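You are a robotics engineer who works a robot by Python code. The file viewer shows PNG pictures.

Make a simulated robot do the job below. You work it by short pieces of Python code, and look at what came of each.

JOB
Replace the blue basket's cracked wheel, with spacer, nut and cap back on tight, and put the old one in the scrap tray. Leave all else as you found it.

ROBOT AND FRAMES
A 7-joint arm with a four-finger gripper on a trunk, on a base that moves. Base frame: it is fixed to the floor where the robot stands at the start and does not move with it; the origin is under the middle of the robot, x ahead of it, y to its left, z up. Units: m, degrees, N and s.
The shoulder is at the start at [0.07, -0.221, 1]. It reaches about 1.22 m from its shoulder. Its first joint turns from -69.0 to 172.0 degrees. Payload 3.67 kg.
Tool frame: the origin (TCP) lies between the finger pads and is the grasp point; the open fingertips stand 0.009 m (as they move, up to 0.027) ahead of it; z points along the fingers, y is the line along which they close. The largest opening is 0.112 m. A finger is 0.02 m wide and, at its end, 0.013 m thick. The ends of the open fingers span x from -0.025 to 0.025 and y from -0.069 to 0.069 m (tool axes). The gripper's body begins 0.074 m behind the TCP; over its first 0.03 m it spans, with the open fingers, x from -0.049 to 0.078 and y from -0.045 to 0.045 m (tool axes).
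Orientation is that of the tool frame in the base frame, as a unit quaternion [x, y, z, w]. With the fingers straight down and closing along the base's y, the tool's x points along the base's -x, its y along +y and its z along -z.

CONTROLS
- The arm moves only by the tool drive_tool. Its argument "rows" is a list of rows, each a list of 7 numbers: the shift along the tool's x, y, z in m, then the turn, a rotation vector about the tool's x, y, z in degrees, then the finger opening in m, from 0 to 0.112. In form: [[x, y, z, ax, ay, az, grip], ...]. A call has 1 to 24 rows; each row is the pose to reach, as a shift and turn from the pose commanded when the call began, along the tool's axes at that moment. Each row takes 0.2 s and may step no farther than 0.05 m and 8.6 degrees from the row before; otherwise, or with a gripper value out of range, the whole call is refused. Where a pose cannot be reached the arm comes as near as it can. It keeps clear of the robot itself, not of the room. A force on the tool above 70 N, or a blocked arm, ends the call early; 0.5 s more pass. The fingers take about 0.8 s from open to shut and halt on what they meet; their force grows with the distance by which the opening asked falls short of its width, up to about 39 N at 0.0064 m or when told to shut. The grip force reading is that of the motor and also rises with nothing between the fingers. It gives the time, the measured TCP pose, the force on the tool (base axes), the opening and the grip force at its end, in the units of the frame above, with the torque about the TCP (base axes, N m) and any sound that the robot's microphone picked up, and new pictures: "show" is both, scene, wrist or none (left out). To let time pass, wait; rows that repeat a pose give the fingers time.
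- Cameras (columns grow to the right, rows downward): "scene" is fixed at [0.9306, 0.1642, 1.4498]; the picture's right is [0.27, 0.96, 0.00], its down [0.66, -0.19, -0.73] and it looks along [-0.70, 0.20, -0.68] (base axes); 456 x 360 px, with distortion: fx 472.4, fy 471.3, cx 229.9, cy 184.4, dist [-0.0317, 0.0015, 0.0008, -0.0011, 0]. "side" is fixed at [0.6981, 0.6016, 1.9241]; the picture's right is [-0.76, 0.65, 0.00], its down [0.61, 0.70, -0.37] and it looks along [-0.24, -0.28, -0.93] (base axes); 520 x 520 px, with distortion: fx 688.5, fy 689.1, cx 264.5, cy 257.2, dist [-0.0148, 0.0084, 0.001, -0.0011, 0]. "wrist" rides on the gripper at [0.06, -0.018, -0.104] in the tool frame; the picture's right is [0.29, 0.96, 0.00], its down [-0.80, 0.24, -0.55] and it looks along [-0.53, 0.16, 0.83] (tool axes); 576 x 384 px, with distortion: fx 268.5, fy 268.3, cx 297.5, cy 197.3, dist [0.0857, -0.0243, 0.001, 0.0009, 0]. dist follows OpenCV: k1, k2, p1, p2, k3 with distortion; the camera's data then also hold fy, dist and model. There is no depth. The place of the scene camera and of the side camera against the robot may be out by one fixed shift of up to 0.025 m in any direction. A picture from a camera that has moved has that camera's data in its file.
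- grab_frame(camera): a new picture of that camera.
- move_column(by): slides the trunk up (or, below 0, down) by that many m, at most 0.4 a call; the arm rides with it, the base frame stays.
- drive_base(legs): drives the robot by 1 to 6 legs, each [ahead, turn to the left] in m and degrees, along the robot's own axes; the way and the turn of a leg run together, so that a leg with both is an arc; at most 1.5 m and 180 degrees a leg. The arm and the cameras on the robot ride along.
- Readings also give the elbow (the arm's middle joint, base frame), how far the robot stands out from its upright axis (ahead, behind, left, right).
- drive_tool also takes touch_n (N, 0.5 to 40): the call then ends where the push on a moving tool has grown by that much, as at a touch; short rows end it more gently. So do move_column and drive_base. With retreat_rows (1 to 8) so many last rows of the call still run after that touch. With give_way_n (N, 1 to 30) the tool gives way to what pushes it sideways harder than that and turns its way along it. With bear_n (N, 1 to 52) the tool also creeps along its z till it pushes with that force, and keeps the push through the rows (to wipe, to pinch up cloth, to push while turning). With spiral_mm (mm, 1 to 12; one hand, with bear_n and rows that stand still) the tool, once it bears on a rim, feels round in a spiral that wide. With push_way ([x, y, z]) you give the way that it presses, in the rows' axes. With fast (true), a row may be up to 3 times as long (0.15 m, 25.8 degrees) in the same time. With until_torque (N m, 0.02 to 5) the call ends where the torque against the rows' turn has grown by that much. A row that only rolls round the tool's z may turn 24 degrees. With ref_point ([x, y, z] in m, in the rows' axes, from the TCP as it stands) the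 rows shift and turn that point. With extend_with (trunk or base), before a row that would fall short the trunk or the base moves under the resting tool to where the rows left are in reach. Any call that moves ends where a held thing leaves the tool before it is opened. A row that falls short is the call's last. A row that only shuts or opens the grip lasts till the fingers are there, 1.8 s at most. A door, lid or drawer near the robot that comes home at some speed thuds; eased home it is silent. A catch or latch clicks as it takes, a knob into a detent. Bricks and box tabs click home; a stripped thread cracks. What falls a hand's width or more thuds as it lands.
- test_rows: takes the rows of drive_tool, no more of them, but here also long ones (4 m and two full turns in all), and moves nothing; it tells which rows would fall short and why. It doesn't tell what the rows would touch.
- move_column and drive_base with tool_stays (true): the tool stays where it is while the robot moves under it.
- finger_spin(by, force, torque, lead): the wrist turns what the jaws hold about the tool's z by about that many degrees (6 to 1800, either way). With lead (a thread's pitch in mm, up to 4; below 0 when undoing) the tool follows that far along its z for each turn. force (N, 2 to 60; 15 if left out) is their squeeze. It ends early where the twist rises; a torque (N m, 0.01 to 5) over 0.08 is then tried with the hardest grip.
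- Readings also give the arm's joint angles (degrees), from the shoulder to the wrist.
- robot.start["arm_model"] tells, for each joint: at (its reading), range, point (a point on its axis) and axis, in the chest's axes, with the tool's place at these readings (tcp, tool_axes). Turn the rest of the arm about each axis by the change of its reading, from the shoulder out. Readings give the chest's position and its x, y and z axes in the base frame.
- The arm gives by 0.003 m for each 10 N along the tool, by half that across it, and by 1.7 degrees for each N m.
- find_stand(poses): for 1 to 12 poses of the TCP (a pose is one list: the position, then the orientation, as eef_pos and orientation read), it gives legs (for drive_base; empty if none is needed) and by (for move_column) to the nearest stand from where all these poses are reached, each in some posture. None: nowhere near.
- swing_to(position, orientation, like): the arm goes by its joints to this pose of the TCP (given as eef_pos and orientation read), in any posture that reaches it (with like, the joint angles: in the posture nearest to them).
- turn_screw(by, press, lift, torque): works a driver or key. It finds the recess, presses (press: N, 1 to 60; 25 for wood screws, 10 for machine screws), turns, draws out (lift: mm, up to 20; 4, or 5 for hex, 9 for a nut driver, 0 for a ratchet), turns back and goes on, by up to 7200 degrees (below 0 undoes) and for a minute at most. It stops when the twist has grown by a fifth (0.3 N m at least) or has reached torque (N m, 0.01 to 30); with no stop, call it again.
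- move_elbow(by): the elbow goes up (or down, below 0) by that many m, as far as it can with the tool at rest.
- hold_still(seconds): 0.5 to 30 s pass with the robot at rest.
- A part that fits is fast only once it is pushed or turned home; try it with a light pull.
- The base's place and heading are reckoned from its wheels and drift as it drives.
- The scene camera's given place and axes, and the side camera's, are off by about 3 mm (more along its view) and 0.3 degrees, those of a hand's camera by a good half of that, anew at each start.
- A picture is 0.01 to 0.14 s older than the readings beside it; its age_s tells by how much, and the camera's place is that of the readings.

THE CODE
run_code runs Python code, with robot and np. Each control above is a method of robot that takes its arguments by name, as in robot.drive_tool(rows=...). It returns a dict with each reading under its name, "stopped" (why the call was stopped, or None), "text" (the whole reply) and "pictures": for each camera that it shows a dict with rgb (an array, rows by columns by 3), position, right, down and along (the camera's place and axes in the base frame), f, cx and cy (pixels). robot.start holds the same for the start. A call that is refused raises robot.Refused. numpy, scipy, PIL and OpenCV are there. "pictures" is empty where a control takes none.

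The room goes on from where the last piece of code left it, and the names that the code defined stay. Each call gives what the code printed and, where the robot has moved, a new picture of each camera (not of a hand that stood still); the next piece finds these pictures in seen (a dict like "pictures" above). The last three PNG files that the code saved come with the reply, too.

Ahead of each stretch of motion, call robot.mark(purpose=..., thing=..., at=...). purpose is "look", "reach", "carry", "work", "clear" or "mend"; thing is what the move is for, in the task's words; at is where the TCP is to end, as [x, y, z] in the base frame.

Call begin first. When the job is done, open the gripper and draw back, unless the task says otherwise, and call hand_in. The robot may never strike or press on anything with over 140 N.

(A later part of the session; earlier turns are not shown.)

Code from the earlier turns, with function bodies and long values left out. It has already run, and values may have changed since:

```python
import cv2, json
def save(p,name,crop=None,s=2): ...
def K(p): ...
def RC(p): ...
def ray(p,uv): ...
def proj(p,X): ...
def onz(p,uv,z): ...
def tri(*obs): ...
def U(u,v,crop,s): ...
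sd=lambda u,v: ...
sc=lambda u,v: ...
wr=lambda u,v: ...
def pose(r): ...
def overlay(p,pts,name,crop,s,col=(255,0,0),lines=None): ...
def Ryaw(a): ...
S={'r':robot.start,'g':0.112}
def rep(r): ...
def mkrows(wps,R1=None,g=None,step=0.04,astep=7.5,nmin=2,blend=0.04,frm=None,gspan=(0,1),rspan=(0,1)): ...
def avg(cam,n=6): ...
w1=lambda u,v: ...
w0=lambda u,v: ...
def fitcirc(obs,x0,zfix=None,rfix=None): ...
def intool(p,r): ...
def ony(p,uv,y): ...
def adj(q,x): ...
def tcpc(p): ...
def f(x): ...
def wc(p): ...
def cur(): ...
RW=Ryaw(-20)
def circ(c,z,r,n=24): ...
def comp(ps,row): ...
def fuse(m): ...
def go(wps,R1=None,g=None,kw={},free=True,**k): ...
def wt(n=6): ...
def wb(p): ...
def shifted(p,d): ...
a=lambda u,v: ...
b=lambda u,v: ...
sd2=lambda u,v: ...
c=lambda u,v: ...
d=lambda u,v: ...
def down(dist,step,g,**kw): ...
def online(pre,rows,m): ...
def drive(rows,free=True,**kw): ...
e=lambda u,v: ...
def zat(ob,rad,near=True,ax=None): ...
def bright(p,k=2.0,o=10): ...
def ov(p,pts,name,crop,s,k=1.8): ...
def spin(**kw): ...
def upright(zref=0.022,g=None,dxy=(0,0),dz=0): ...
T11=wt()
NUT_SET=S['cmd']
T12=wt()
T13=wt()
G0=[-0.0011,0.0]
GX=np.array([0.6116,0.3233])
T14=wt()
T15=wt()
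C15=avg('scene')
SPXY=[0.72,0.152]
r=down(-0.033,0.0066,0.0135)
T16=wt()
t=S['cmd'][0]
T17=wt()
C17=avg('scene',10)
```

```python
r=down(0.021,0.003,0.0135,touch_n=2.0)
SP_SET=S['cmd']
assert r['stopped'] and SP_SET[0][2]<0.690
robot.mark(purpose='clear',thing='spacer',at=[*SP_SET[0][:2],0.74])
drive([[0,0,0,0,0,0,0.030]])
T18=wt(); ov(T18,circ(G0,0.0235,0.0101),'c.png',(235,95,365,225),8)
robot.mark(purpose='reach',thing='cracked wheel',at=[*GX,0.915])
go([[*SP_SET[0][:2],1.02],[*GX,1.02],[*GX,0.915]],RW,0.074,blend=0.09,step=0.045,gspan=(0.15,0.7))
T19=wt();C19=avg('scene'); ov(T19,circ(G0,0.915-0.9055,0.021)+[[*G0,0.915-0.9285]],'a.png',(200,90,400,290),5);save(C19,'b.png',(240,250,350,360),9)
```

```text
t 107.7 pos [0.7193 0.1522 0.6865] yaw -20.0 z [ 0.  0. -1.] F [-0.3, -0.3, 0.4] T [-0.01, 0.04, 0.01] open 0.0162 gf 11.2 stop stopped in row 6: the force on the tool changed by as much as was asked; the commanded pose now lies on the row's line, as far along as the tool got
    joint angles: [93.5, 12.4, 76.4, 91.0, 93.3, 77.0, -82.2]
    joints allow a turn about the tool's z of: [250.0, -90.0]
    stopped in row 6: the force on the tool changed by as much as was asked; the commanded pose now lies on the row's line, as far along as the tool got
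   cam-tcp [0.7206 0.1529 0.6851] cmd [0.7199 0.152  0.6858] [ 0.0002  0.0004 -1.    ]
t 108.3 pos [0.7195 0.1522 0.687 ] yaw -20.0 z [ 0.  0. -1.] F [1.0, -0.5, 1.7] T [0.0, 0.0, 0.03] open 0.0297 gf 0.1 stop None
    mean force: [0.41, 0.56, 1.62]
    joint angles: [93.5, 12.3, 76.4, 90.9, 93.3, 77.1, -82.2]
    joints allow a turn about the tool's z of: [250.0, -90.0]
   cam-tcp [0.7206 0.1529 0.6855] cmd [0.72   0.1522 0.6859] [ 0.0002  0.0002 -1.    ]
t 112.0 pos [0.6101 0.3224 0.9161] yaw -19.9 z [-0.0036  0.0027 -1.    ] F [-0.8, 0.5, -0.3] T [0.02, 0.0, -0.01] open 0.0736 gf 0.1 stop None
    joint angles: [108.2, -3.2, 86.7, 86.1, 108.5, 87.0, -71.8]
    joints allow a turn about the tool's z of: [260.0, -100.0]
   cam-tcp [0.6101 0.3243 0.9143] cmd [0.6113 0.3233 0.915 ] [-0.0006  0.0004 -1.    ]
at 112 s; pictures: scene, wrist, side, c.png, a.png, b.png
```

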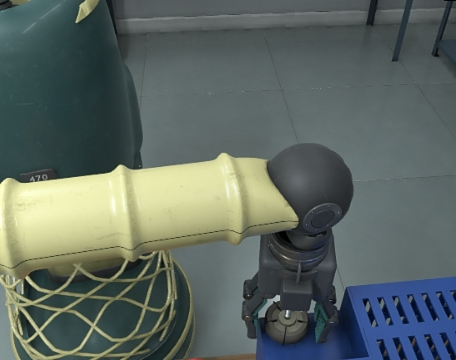

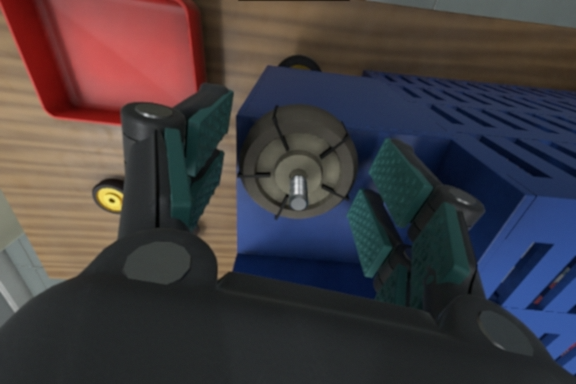

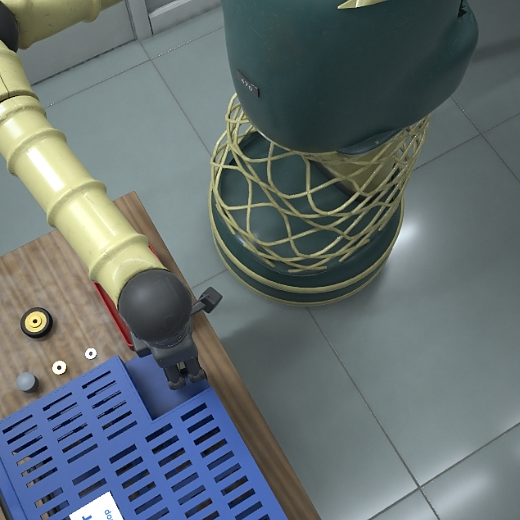

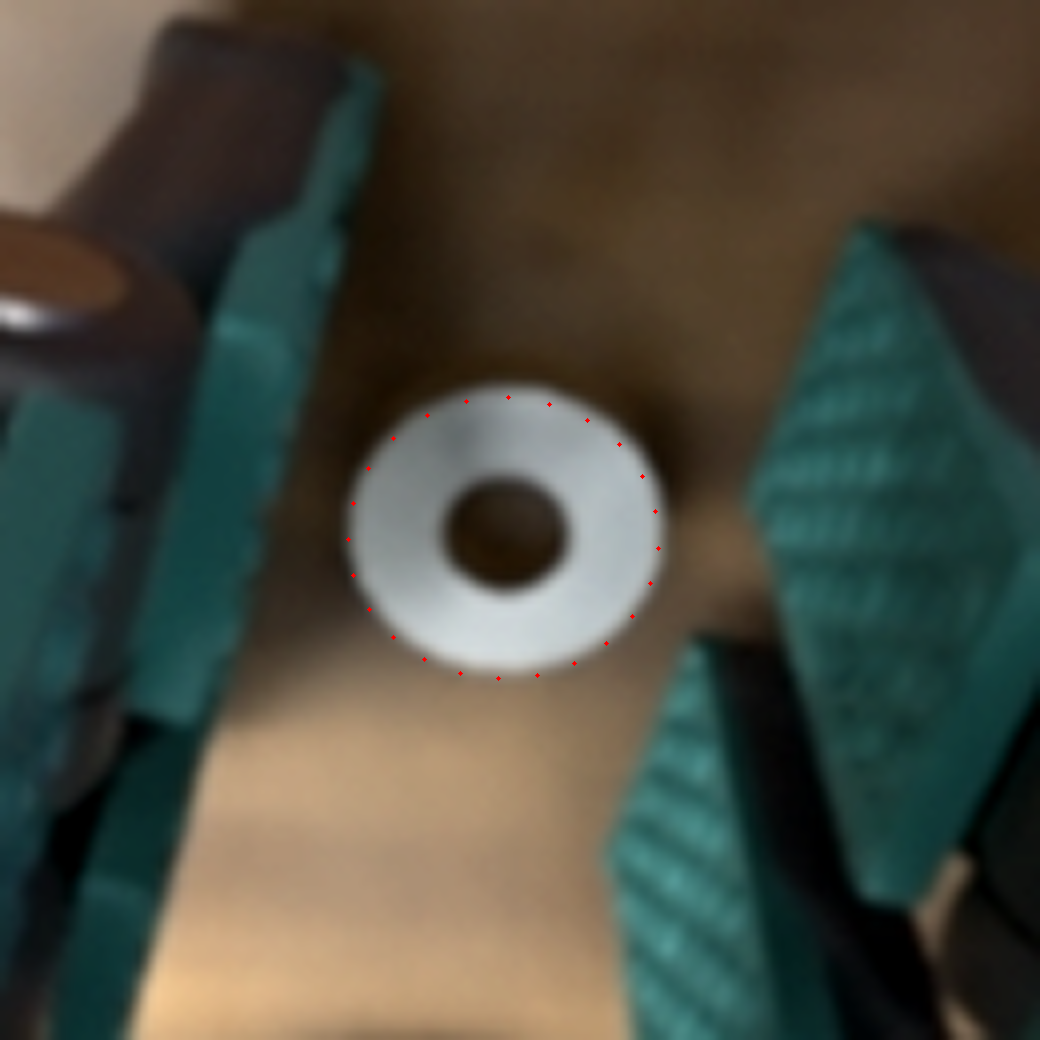

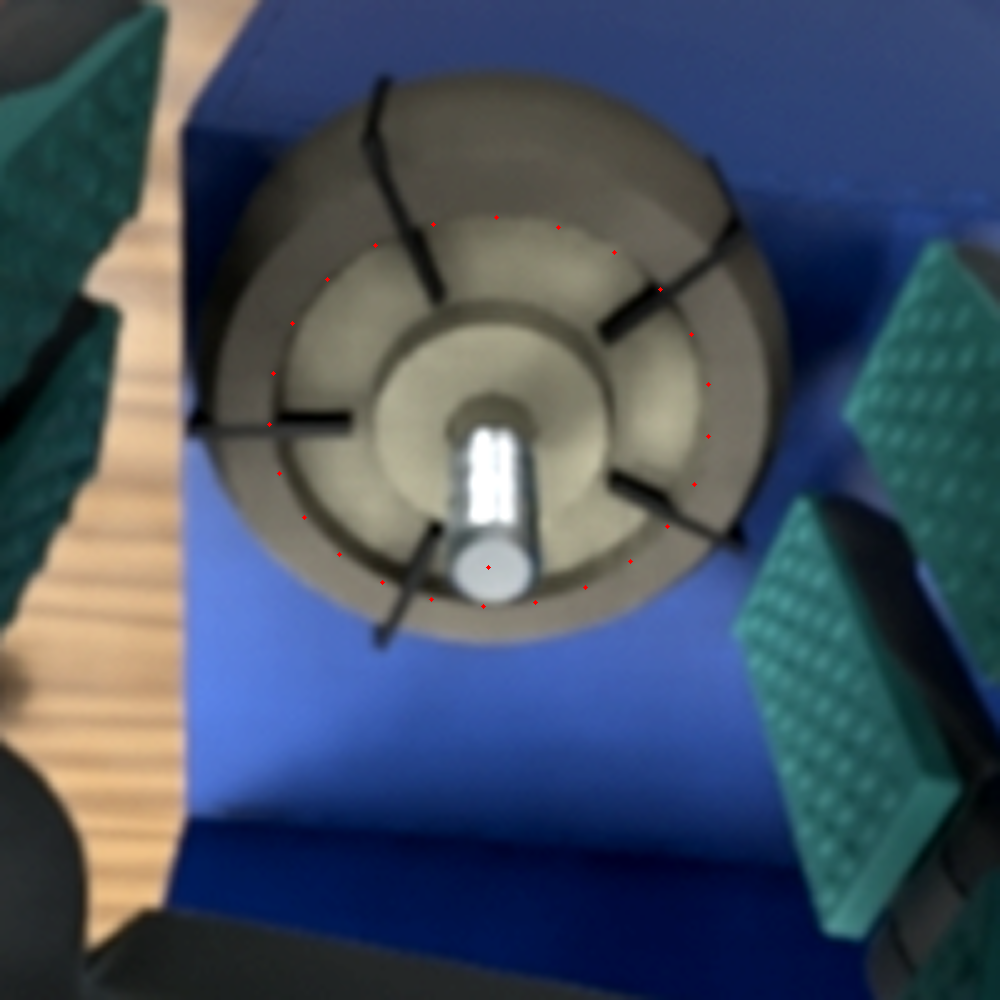

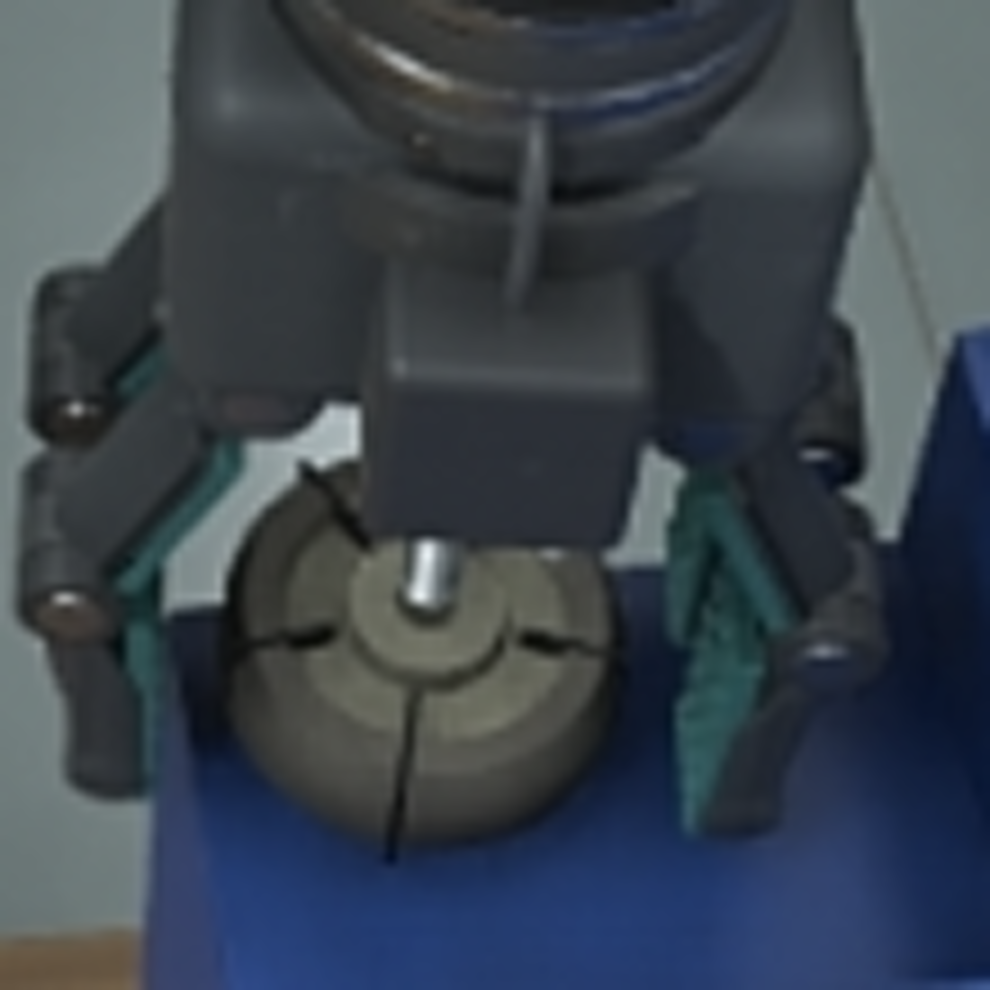

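```python
r=drive([[0,0,0,0,0,0,0.053]],free=False)
WH_OFF=S['cmd']; T20=wt()
TRAY=[0.584,0.131]
robot.mark(purpose='carry',thing='cracked wheel',at=[*TRAY,0.692])
r=down(-0.06,0.006,0.053,touch_n=10)
T21=wt();C21=avg('scene'); ov(T21,circ(G0,0.915-0.9055,0.021)+[[*G0,0.915-0.9055]],'a.png',(200,90,400,290),5);save(C21,'b.png',(240,250,350,360),9)
```

```text
t 112.5 pos [0.6103 0.3236 0.9169] yaw -19.9 z [-0.0036  0.0027 -1.    ] F [-0.5, -0.5, 1.4] T [0.0, -0.02, 0.03] open 0.0564 gf 11.3 stop None
    mean force: [0.37, -0.07, 0.24]
    joint angles: [108.2, -3.2, 86.8, 86.1, 108.6, 87.1, -71.8]
    joints allow a turn about the tool's z of: [260.0, -100.0]
   cam-tcp [0.6113 0.3233 0.9152] cmd [0.6113 0.3233 0.915 ] [-0.0006  0.0004 -1.    ]
t 115.3 pos [0.6118 0.3231 0.9771] yaw -20.0 z [-0.0032  0.0046 -1.    ] F [-0.2, -0.7, -0.2] T [0.0, 0.02, -0.02] open 0.0564 gf 15.3 stop None
    joint angles: [111.3, -3.3, 89.5, 83.5, 111.5, 90.6, -73.2]
    joints allow a turn about the tool's z of: [250.0, -100.0]
   cam-tcp [0.6122 0.3226 0.9755] cmd [0.6115 0.3232 0.9753] [-0.0009  0.0007 -1.    ]
at 115 s; pictures: scene, wrist, side, a.png, b.png
```

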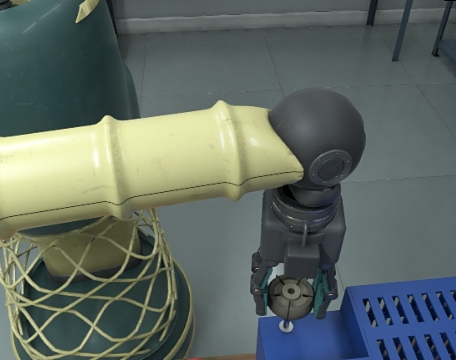

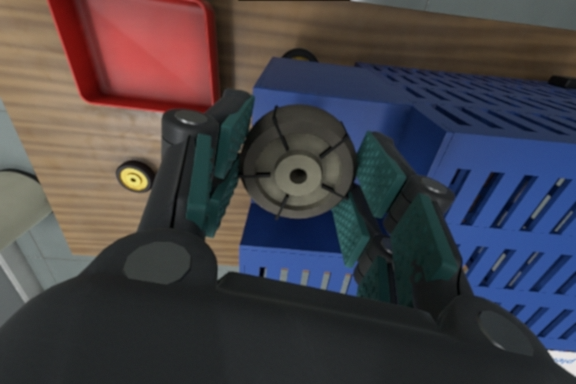

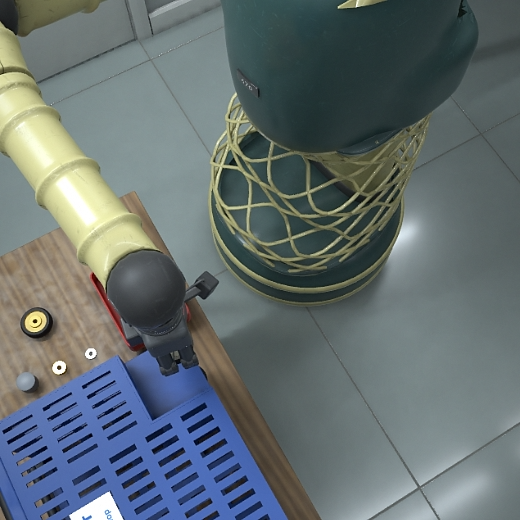

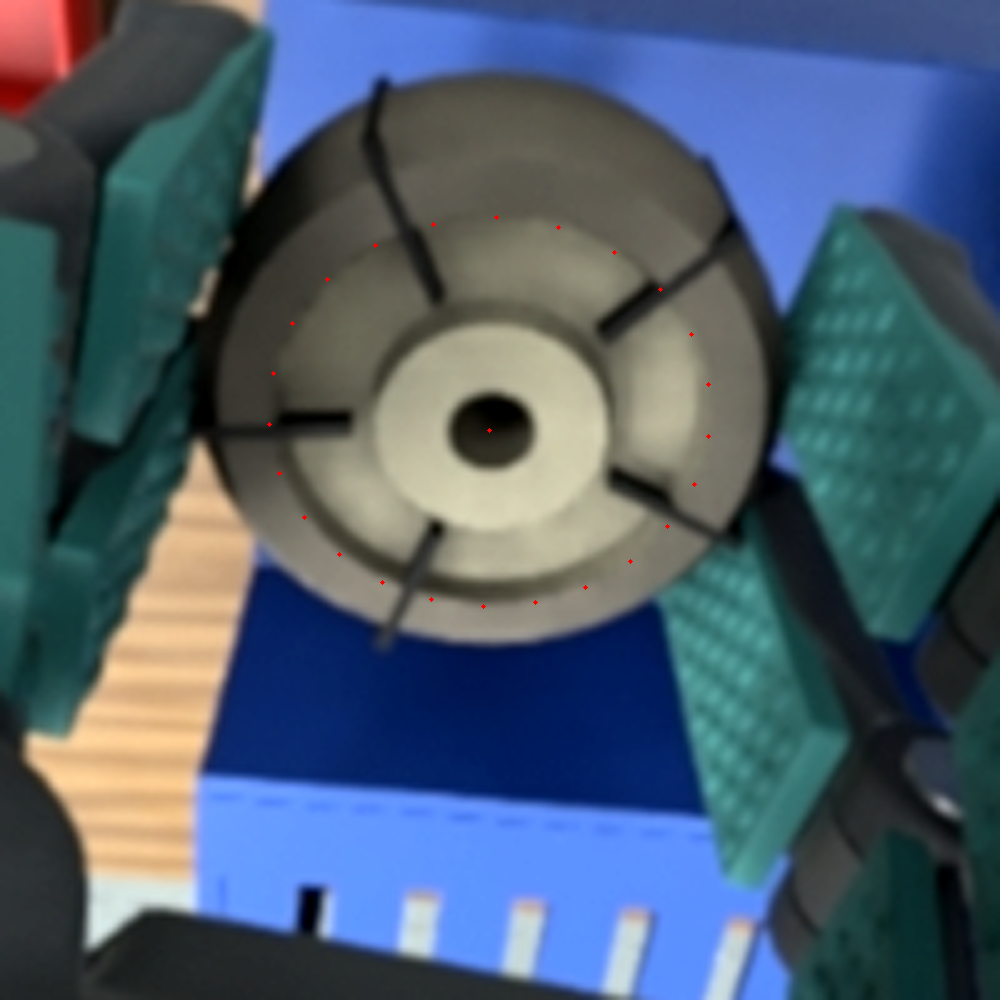

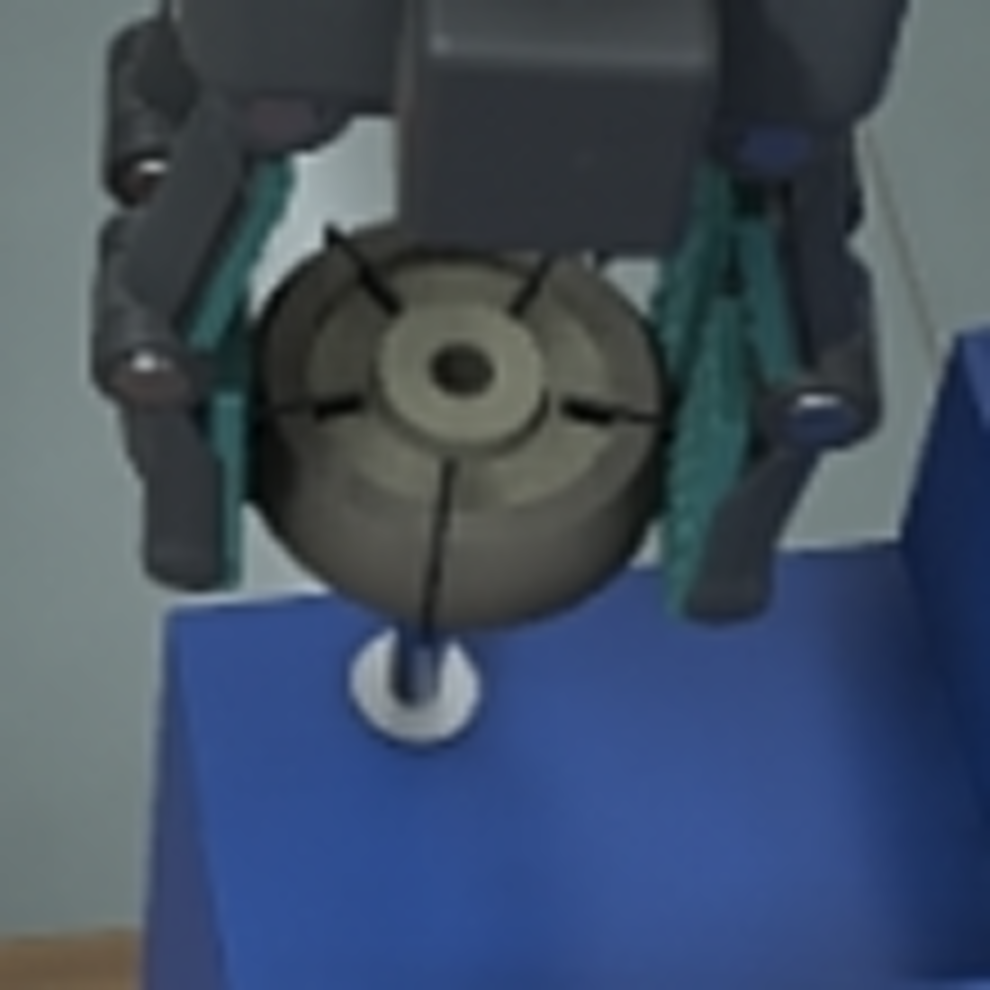

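```python
t=S['cmd'][0]
rows=mkrows([[t[0],t[1],0.995],[*TRAY,0.995],[*TRAY,0.708]],RW,0.053,frm=S['cmd'],blend=0.1,step=0.045)
print(robot.test_rows(rows=rows)['text'])
drive(rows)
r=down(0.024,0.003,0.053,touch_n=2.5)
C22=avg('scene',10);D22=avg('side',10);save(C22,'b.png',(255,280,330,355),13); save(D22,'c.png',(150,322,215,387),14)
B11=wb(T11); save(bright(T11,1.3),'a.png',(10,60,180,200),6)
```

```text
every row is in reach
t 118.4 pos [0.5839 0.1307 0.7072] yaw -20.0 z [-0.0036  0.0027 -1.    ] F [0.5, 0.2, -0.1] T [-0.01, 0.0, 0.03] open 0.0564 gf 15.1 stop None
    joint angles: [96.8, 16.8, 75.8, 111.3, 91.9, 76.2, -66.6]
    joints allow a turn about the tool's z of: [240.0, -100.0]
   cam-tcp [0.5831 0.1318 0.7068] cmd [0.5839 0.1311 0.7078] [-0.0005  0.0005 -1.    ]
t 120.3 pos [0.585  0.1301 0.694 ] yaw -20.0 z [-0.0032  0.0046 -1.    ] F [-0.2, -0.6, 0.9] T [-0.02, -0.04, 0.03] open 0.0564 gf 14.8 stop stopped in row 7: the force on the tool changed by as much as was asked; the commanded pose now lies on the row's line, as far along as the tool got
    joint angles: [96.1, 16.6, 74.8, 110.9, 90.8, 75.3, -66.6]
    joints allow a turn about the tool's z of: [240.0, -100.0]
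    stopped in row 7: the force on the tool changed by as much as was asked; the commanded pose now lies on the row's line, as far along as the tool got
   cam-tcp [0.5855 0.1315 0.6914] cmd [0.5839 0.1311 0.6927] [-0.0005  0.0005 -1.    ]
at 120 s; pictures: scene, wrist, side, b.png, c.png, a.png
```

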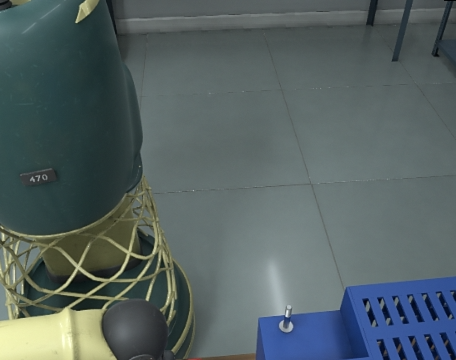

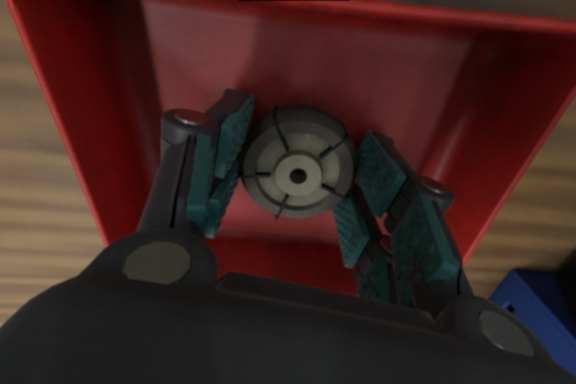

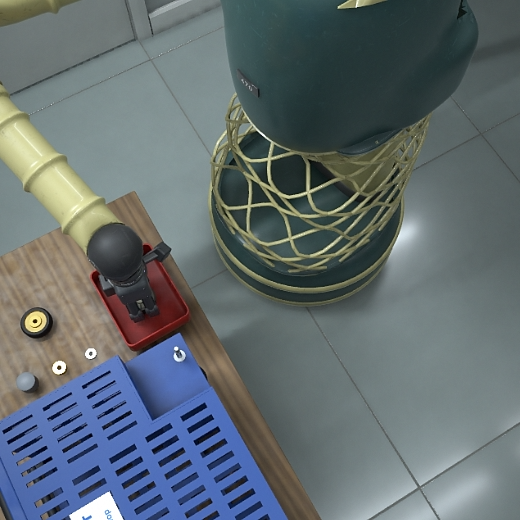

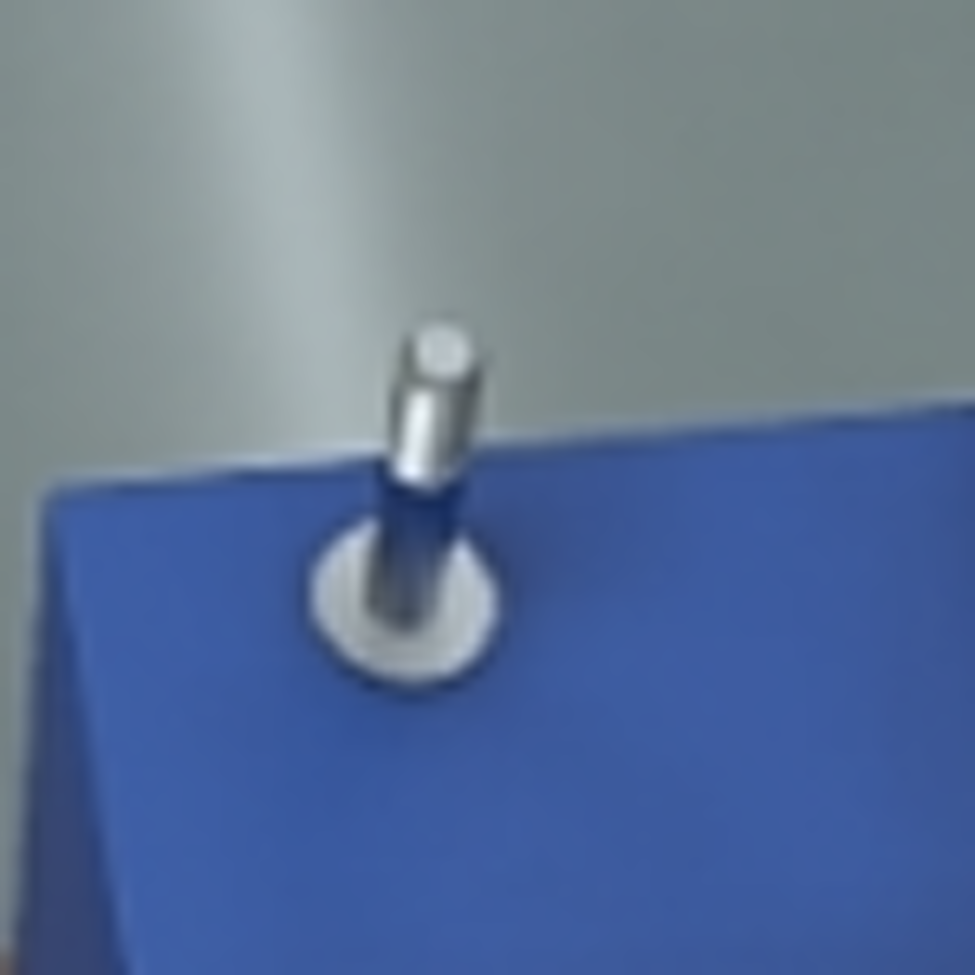

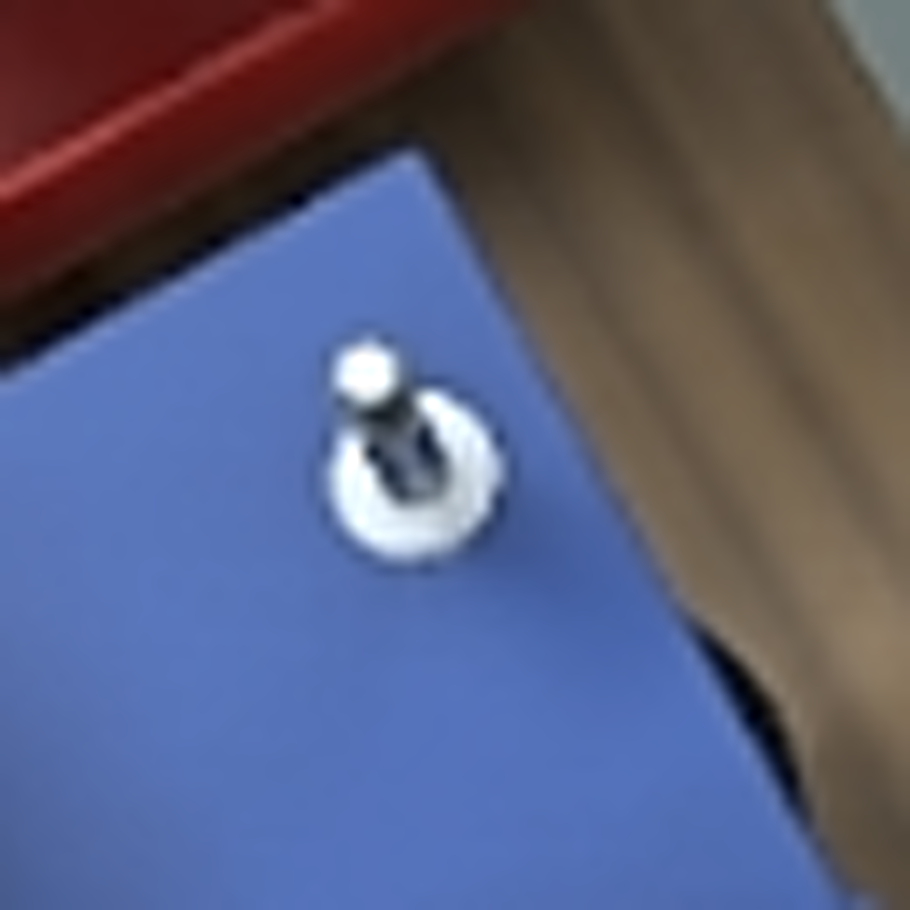

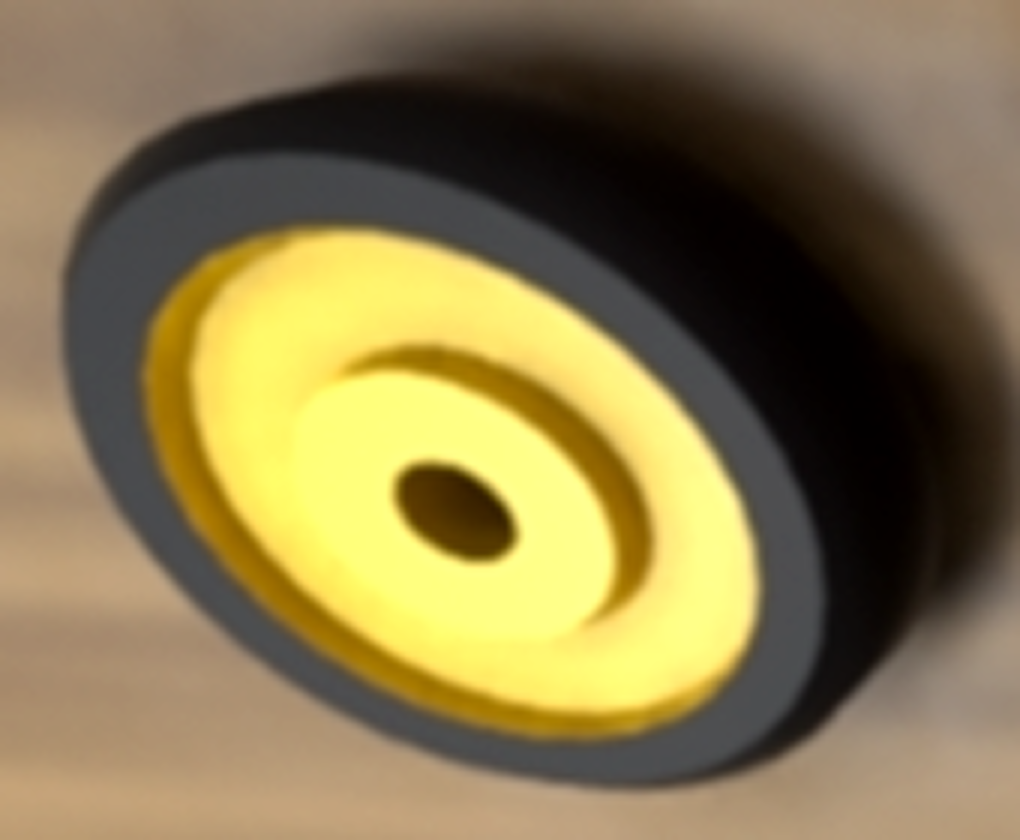

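```python
NW,er=tri((B11,U(455,512,(10,60),6)),sd2(105,424),(wb(T17),(112,238))); print(NW,er)
assert np.linalg.norm(NW-[0.7644,0.04,0.68])<0.006
robot.mark(purpose='clear',thing='cracked wheel',at=[*TRAY,0.76])
drive([[0,0,0,0,0,0,0.072]])
NXY=NW[:2]+[-0.001,0.0004]
robot.mark(purpose='reach',thing='new wheel',at=[*NXY,0.69])
go([[*TRAY,0.785],[*NXY,0.785],[*NXY,0.72]],RW,0.076,blend=0.05,step=0.04,gspan=(0.3,0.31))
T23=wt(); ov(T23,circ(G0,0.72-NW[2],0.021)+[[*G0,0.72-NW[2]]],'a.png',(200,60,400,260),5,1.3)
```

```text
[0.7644 0.0384 0.6788] [0.0006, 0.0006, 0.0005]
t 120.9 pos [0.5839 0.1312 0.693 ] yaw -20.0 z [-0.0032  0.0046 -1.    ] F [-0.1, 0.9, 0.8] T [0.02, 0.01, -0.02] open 0.0715 gf 0.1 stop None
    mean force: [0.05, -0.08, 0.17]
    joint angles: [96.1, 16.5, 74.8, 111.0, 90.8, 75.2, -66.5]
    joints allow a turn about the tool's z of: [240.0, -100.0]
   cam-tcp [0.5844 0.1303 0.6905] cmd [0.584  0.131  0.6924] [-0.001   0.0015 -1.    ]
t 123.6 pos [0.7625 0.0397 0.7204] yaw -19.8 z [ 0.0016 -0.0023 -1.    ] F [-1.3, -0.3, -0.4] T [0.01, 0.02, 0.01] open 0.0757 gf 0.1 stop None
    joint angles: [96.4, 22.5, 76.0, 93.1, 95.2, 78.2, -90.8]
    joints allow a turn about the tool's z of: [260.0, -80.0]
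   cam-tcp [0.7634 0.0394 0.7199] cmd [0.7633 0.0389 0.72  ] [ 0.0005 -0.0003 -1.    ]
at 124 s; pictures: scene, wrist, side, a.png
```

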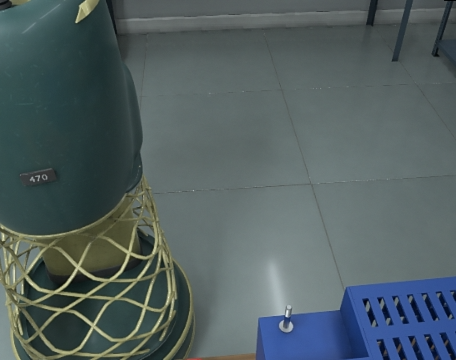

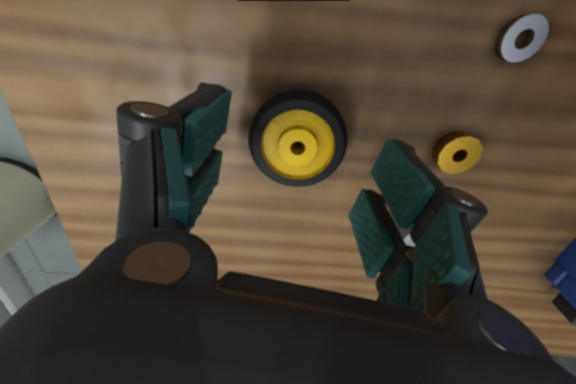

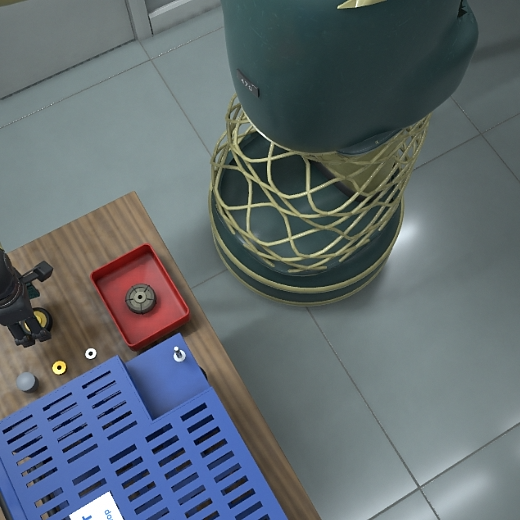

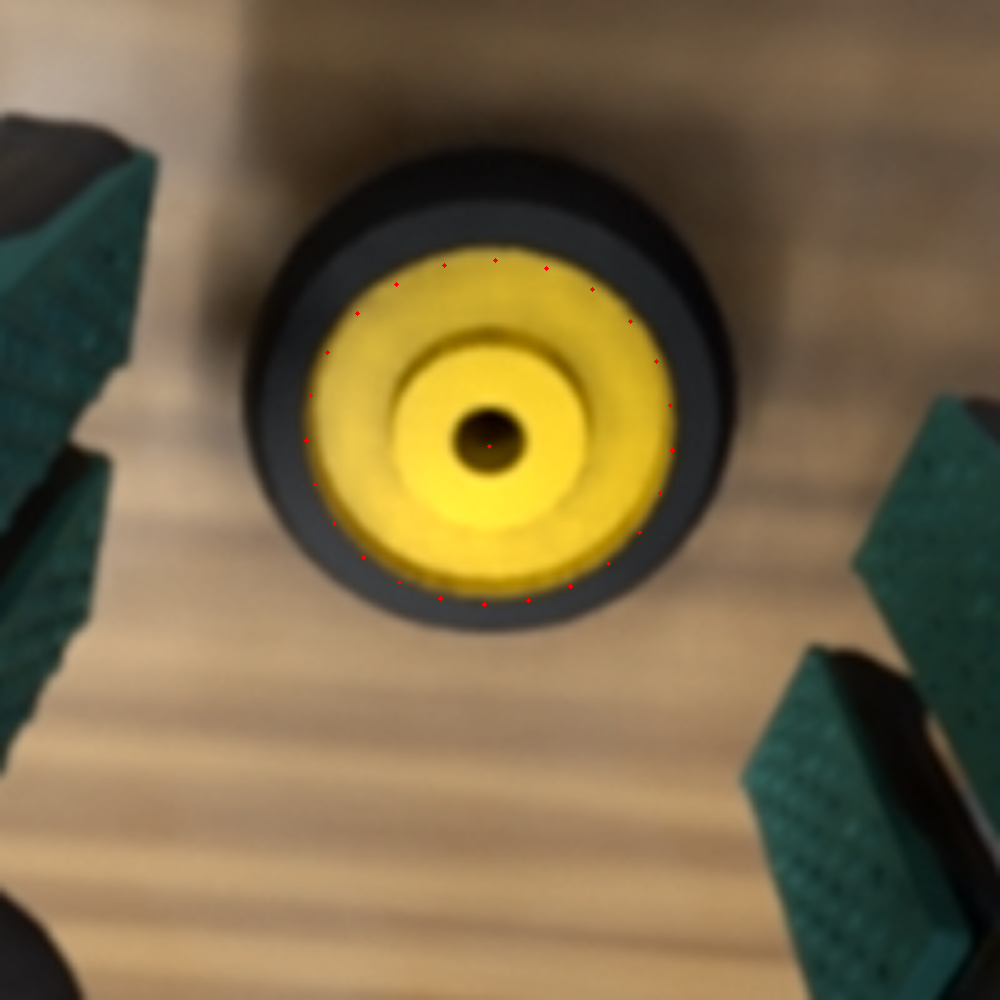

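```python
def hole(p,uv,rad=11,dark=True):
    g=p['rgb'].astype(float)[...,:2].mean(2); 
    u,v=uv
    for it in range(4):
        Y,X=np.mgrid[:g.shape[0],:g.shape[1]]; D=np.hypot(X-u,Y-v); 
        ang=np.linspace(0,2*np.pi,48,endpoint=False); rs=np.arange(0,rad+.01,.1); pts=[]
        for a_ in ang:
            pr=cv2.remap(g.astype(np.float32),(u+rs*np.cos(a_)).astype(np.float32)[None],(v+rs*np.sin(a_)).astype(np.float32)[None],cv2.INTER_CUBIC)[0]
            gr=np.convolve(np.gradient(pr),np.hanning(17),'same')*(1 if dark else -1); k=np.argmax(gr[35:])+35
            pts.append((u+rs[k]*np.cos(a_),v+rs[k]*np.sin(a_)))
        el=cv2.fitEllipse(np.array(pts,np.float32)); u,v=el[0]
    return np.array([u,v]),np.round(el[1],1)
H_OLD=hole(T21,(298,176),12); print('old',H_OLD, onz(T21,H_OLD[0],0.0095))
go([[0.7627,0.039,0.6893]],RW,0.072,step=0.014)
T24=wt(); h=hole(T24,(298,176),12); print('new',h,onz(T24,h[0],0.0095))
ov(T24,circ(G0,0.0095,0.021)+[[*G0,0.0095]],'a.png',(200,90,400,290),5,1.3)
```

```text
old (array([297.8326, 175.7914]), array([15.1, 17.2])) [-0.0011  0.0002  0.0095]
t 124.9 pos [0.7623 0.0387 0.6903] yaw -19.8 z [ 0.0039 -0.0007 -1.    ] F [0.4, -0.6, -0.4] T [0.0, -0.04, 0.0] open 0.0724 gf 0.1 stop None
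    joint angles: [94.8, 22.3, 74.7, 92.8, 93.7, 76.3, -90.6]
    joints allow a turn about the tool's z of: [260.0, -80.0]
   cam-tcp [0.7624 0.0398 0.6891] cmd [0.7626 0.039  0.6894] [ 0.0006 -0.0001 -1.    ]
new (array([297.5454, 174.8085]), array([14.8, 17.2])) [-0.0007 -0.      0.0095]
at 125 s; pictures: scene, wrist, side, a.png
```

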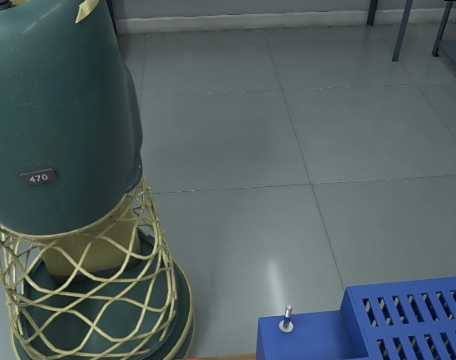

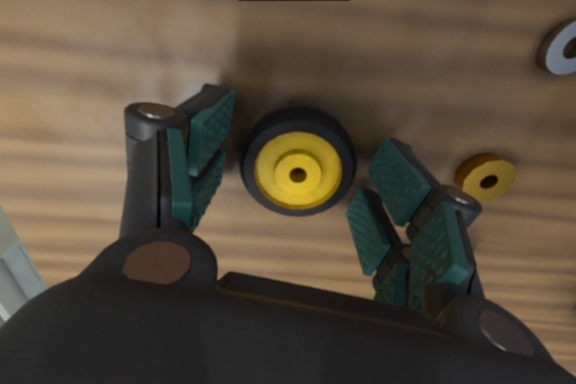

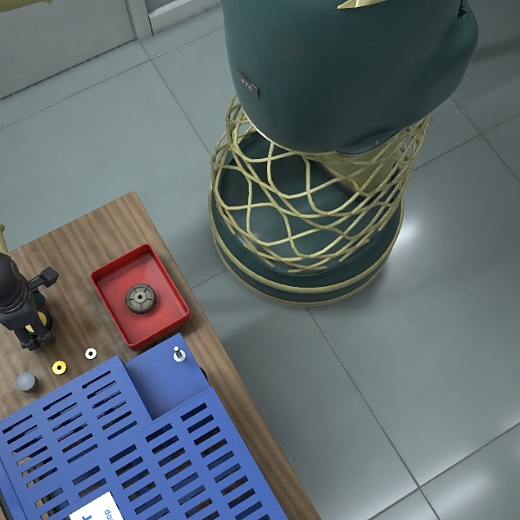

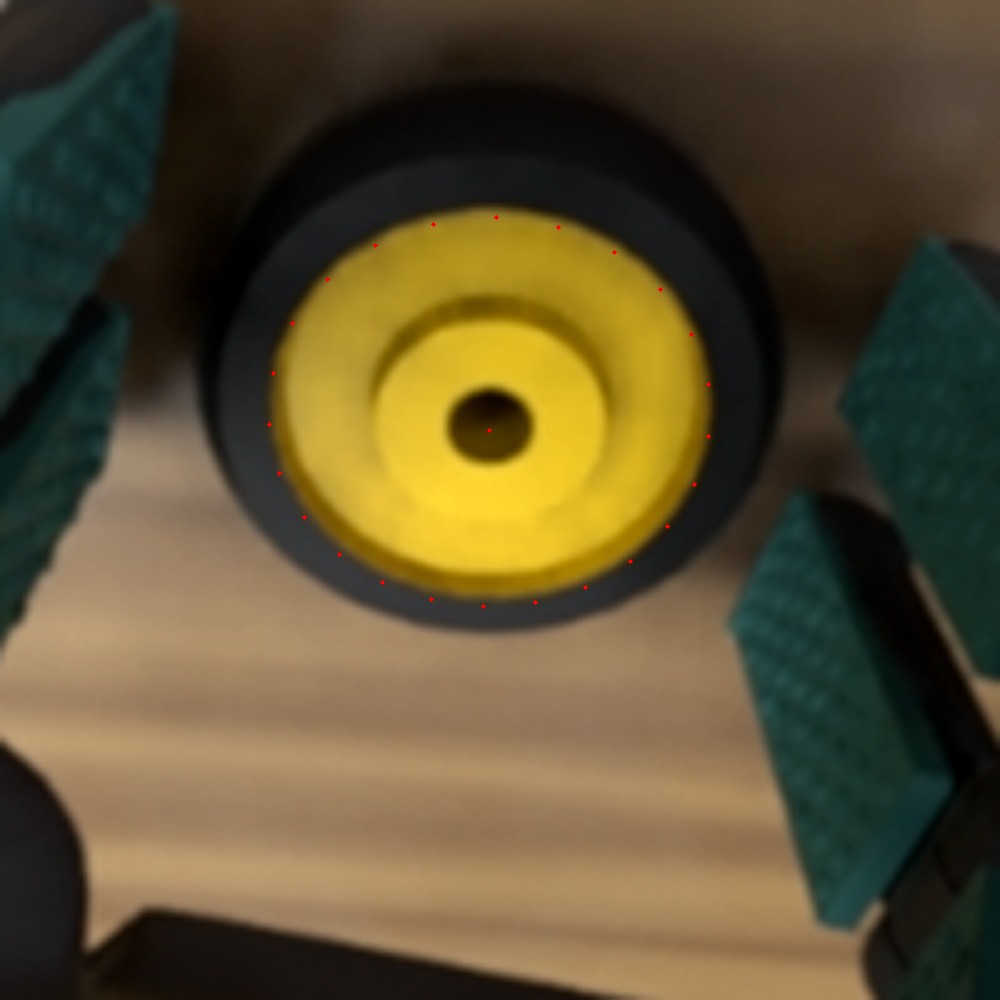

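```python
r=drive([[0,0,0,0,0,0,0.051]],free=False)
robot.mark(purpose='carry',thing='new wheel',at=[*GX,0.915])
t=S['cmd'][0]
go([[t[0],t[1],1.025],[*GX,1.025],[0.6115,0.3232,0.9753]],RW,0.051,blend=0.14,step=0.045)
T25=wt();C25=avg('scene'); h=hole(T25,(298,176),12); print('new',h,onz(T25,h[0],0.0095))
ov(T25,circ(G0,0.0095,0.021)+[[*G0,0.0095]],'a.png',(200,90,400,290),5);save(C25,'b.png',(240,250,350,360),9)
```

```text
t 125.8 pos [0.7626 0.0384 0.6907] yaw -19.8 z [ 0.0039 -0.0007 -1.    ] F [-0.1, -0.1, -0.5] T [-0.02, 0.0, -0.02] open 0.0556 gf 22.3 stop None
    mean force: [-0.18, 0.0, 0.02]
    joint angles: [94.8, 22.3, 74.8, 92.8, 93.8, 76.3, -90.7]
    joints allow a turn about the tool's z of: [260.0, -80.0]
   cam-tcp [0.7627 0.0395 0.6894] cmd [0.7626 0.039  0.6894] [ 0.0006 -0.0001 -1.    ]
t 129.7 pos [0.6128 0.3234 0.9744] yaw -19.8 z [ 0.0039 -0.0007 -1.    ] F [0.3, 0.1, 0.4] T [0.01, -0.01, -0.02] open 0.0556 gf 22.7 stop None
    joint angles: [113.0, -3.4, 87.5, 83.5, 113.1, 88.8, -73.9]
    joints allow a turn about the tool's z of: [240.0, -100.0]
   cam-tcp [0.6125 0.3233 0.9734] cmd [0.6117 0.3232 0.975 ] [ 0.0006 -0.0001 -1.    ]
new (array([297.7928, 174.6663]), array([15.1, 17.2])) [-0.0006  0.      0.0095]
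at 130 s; pictures: scene, wrist, side, a.png, b.png
```

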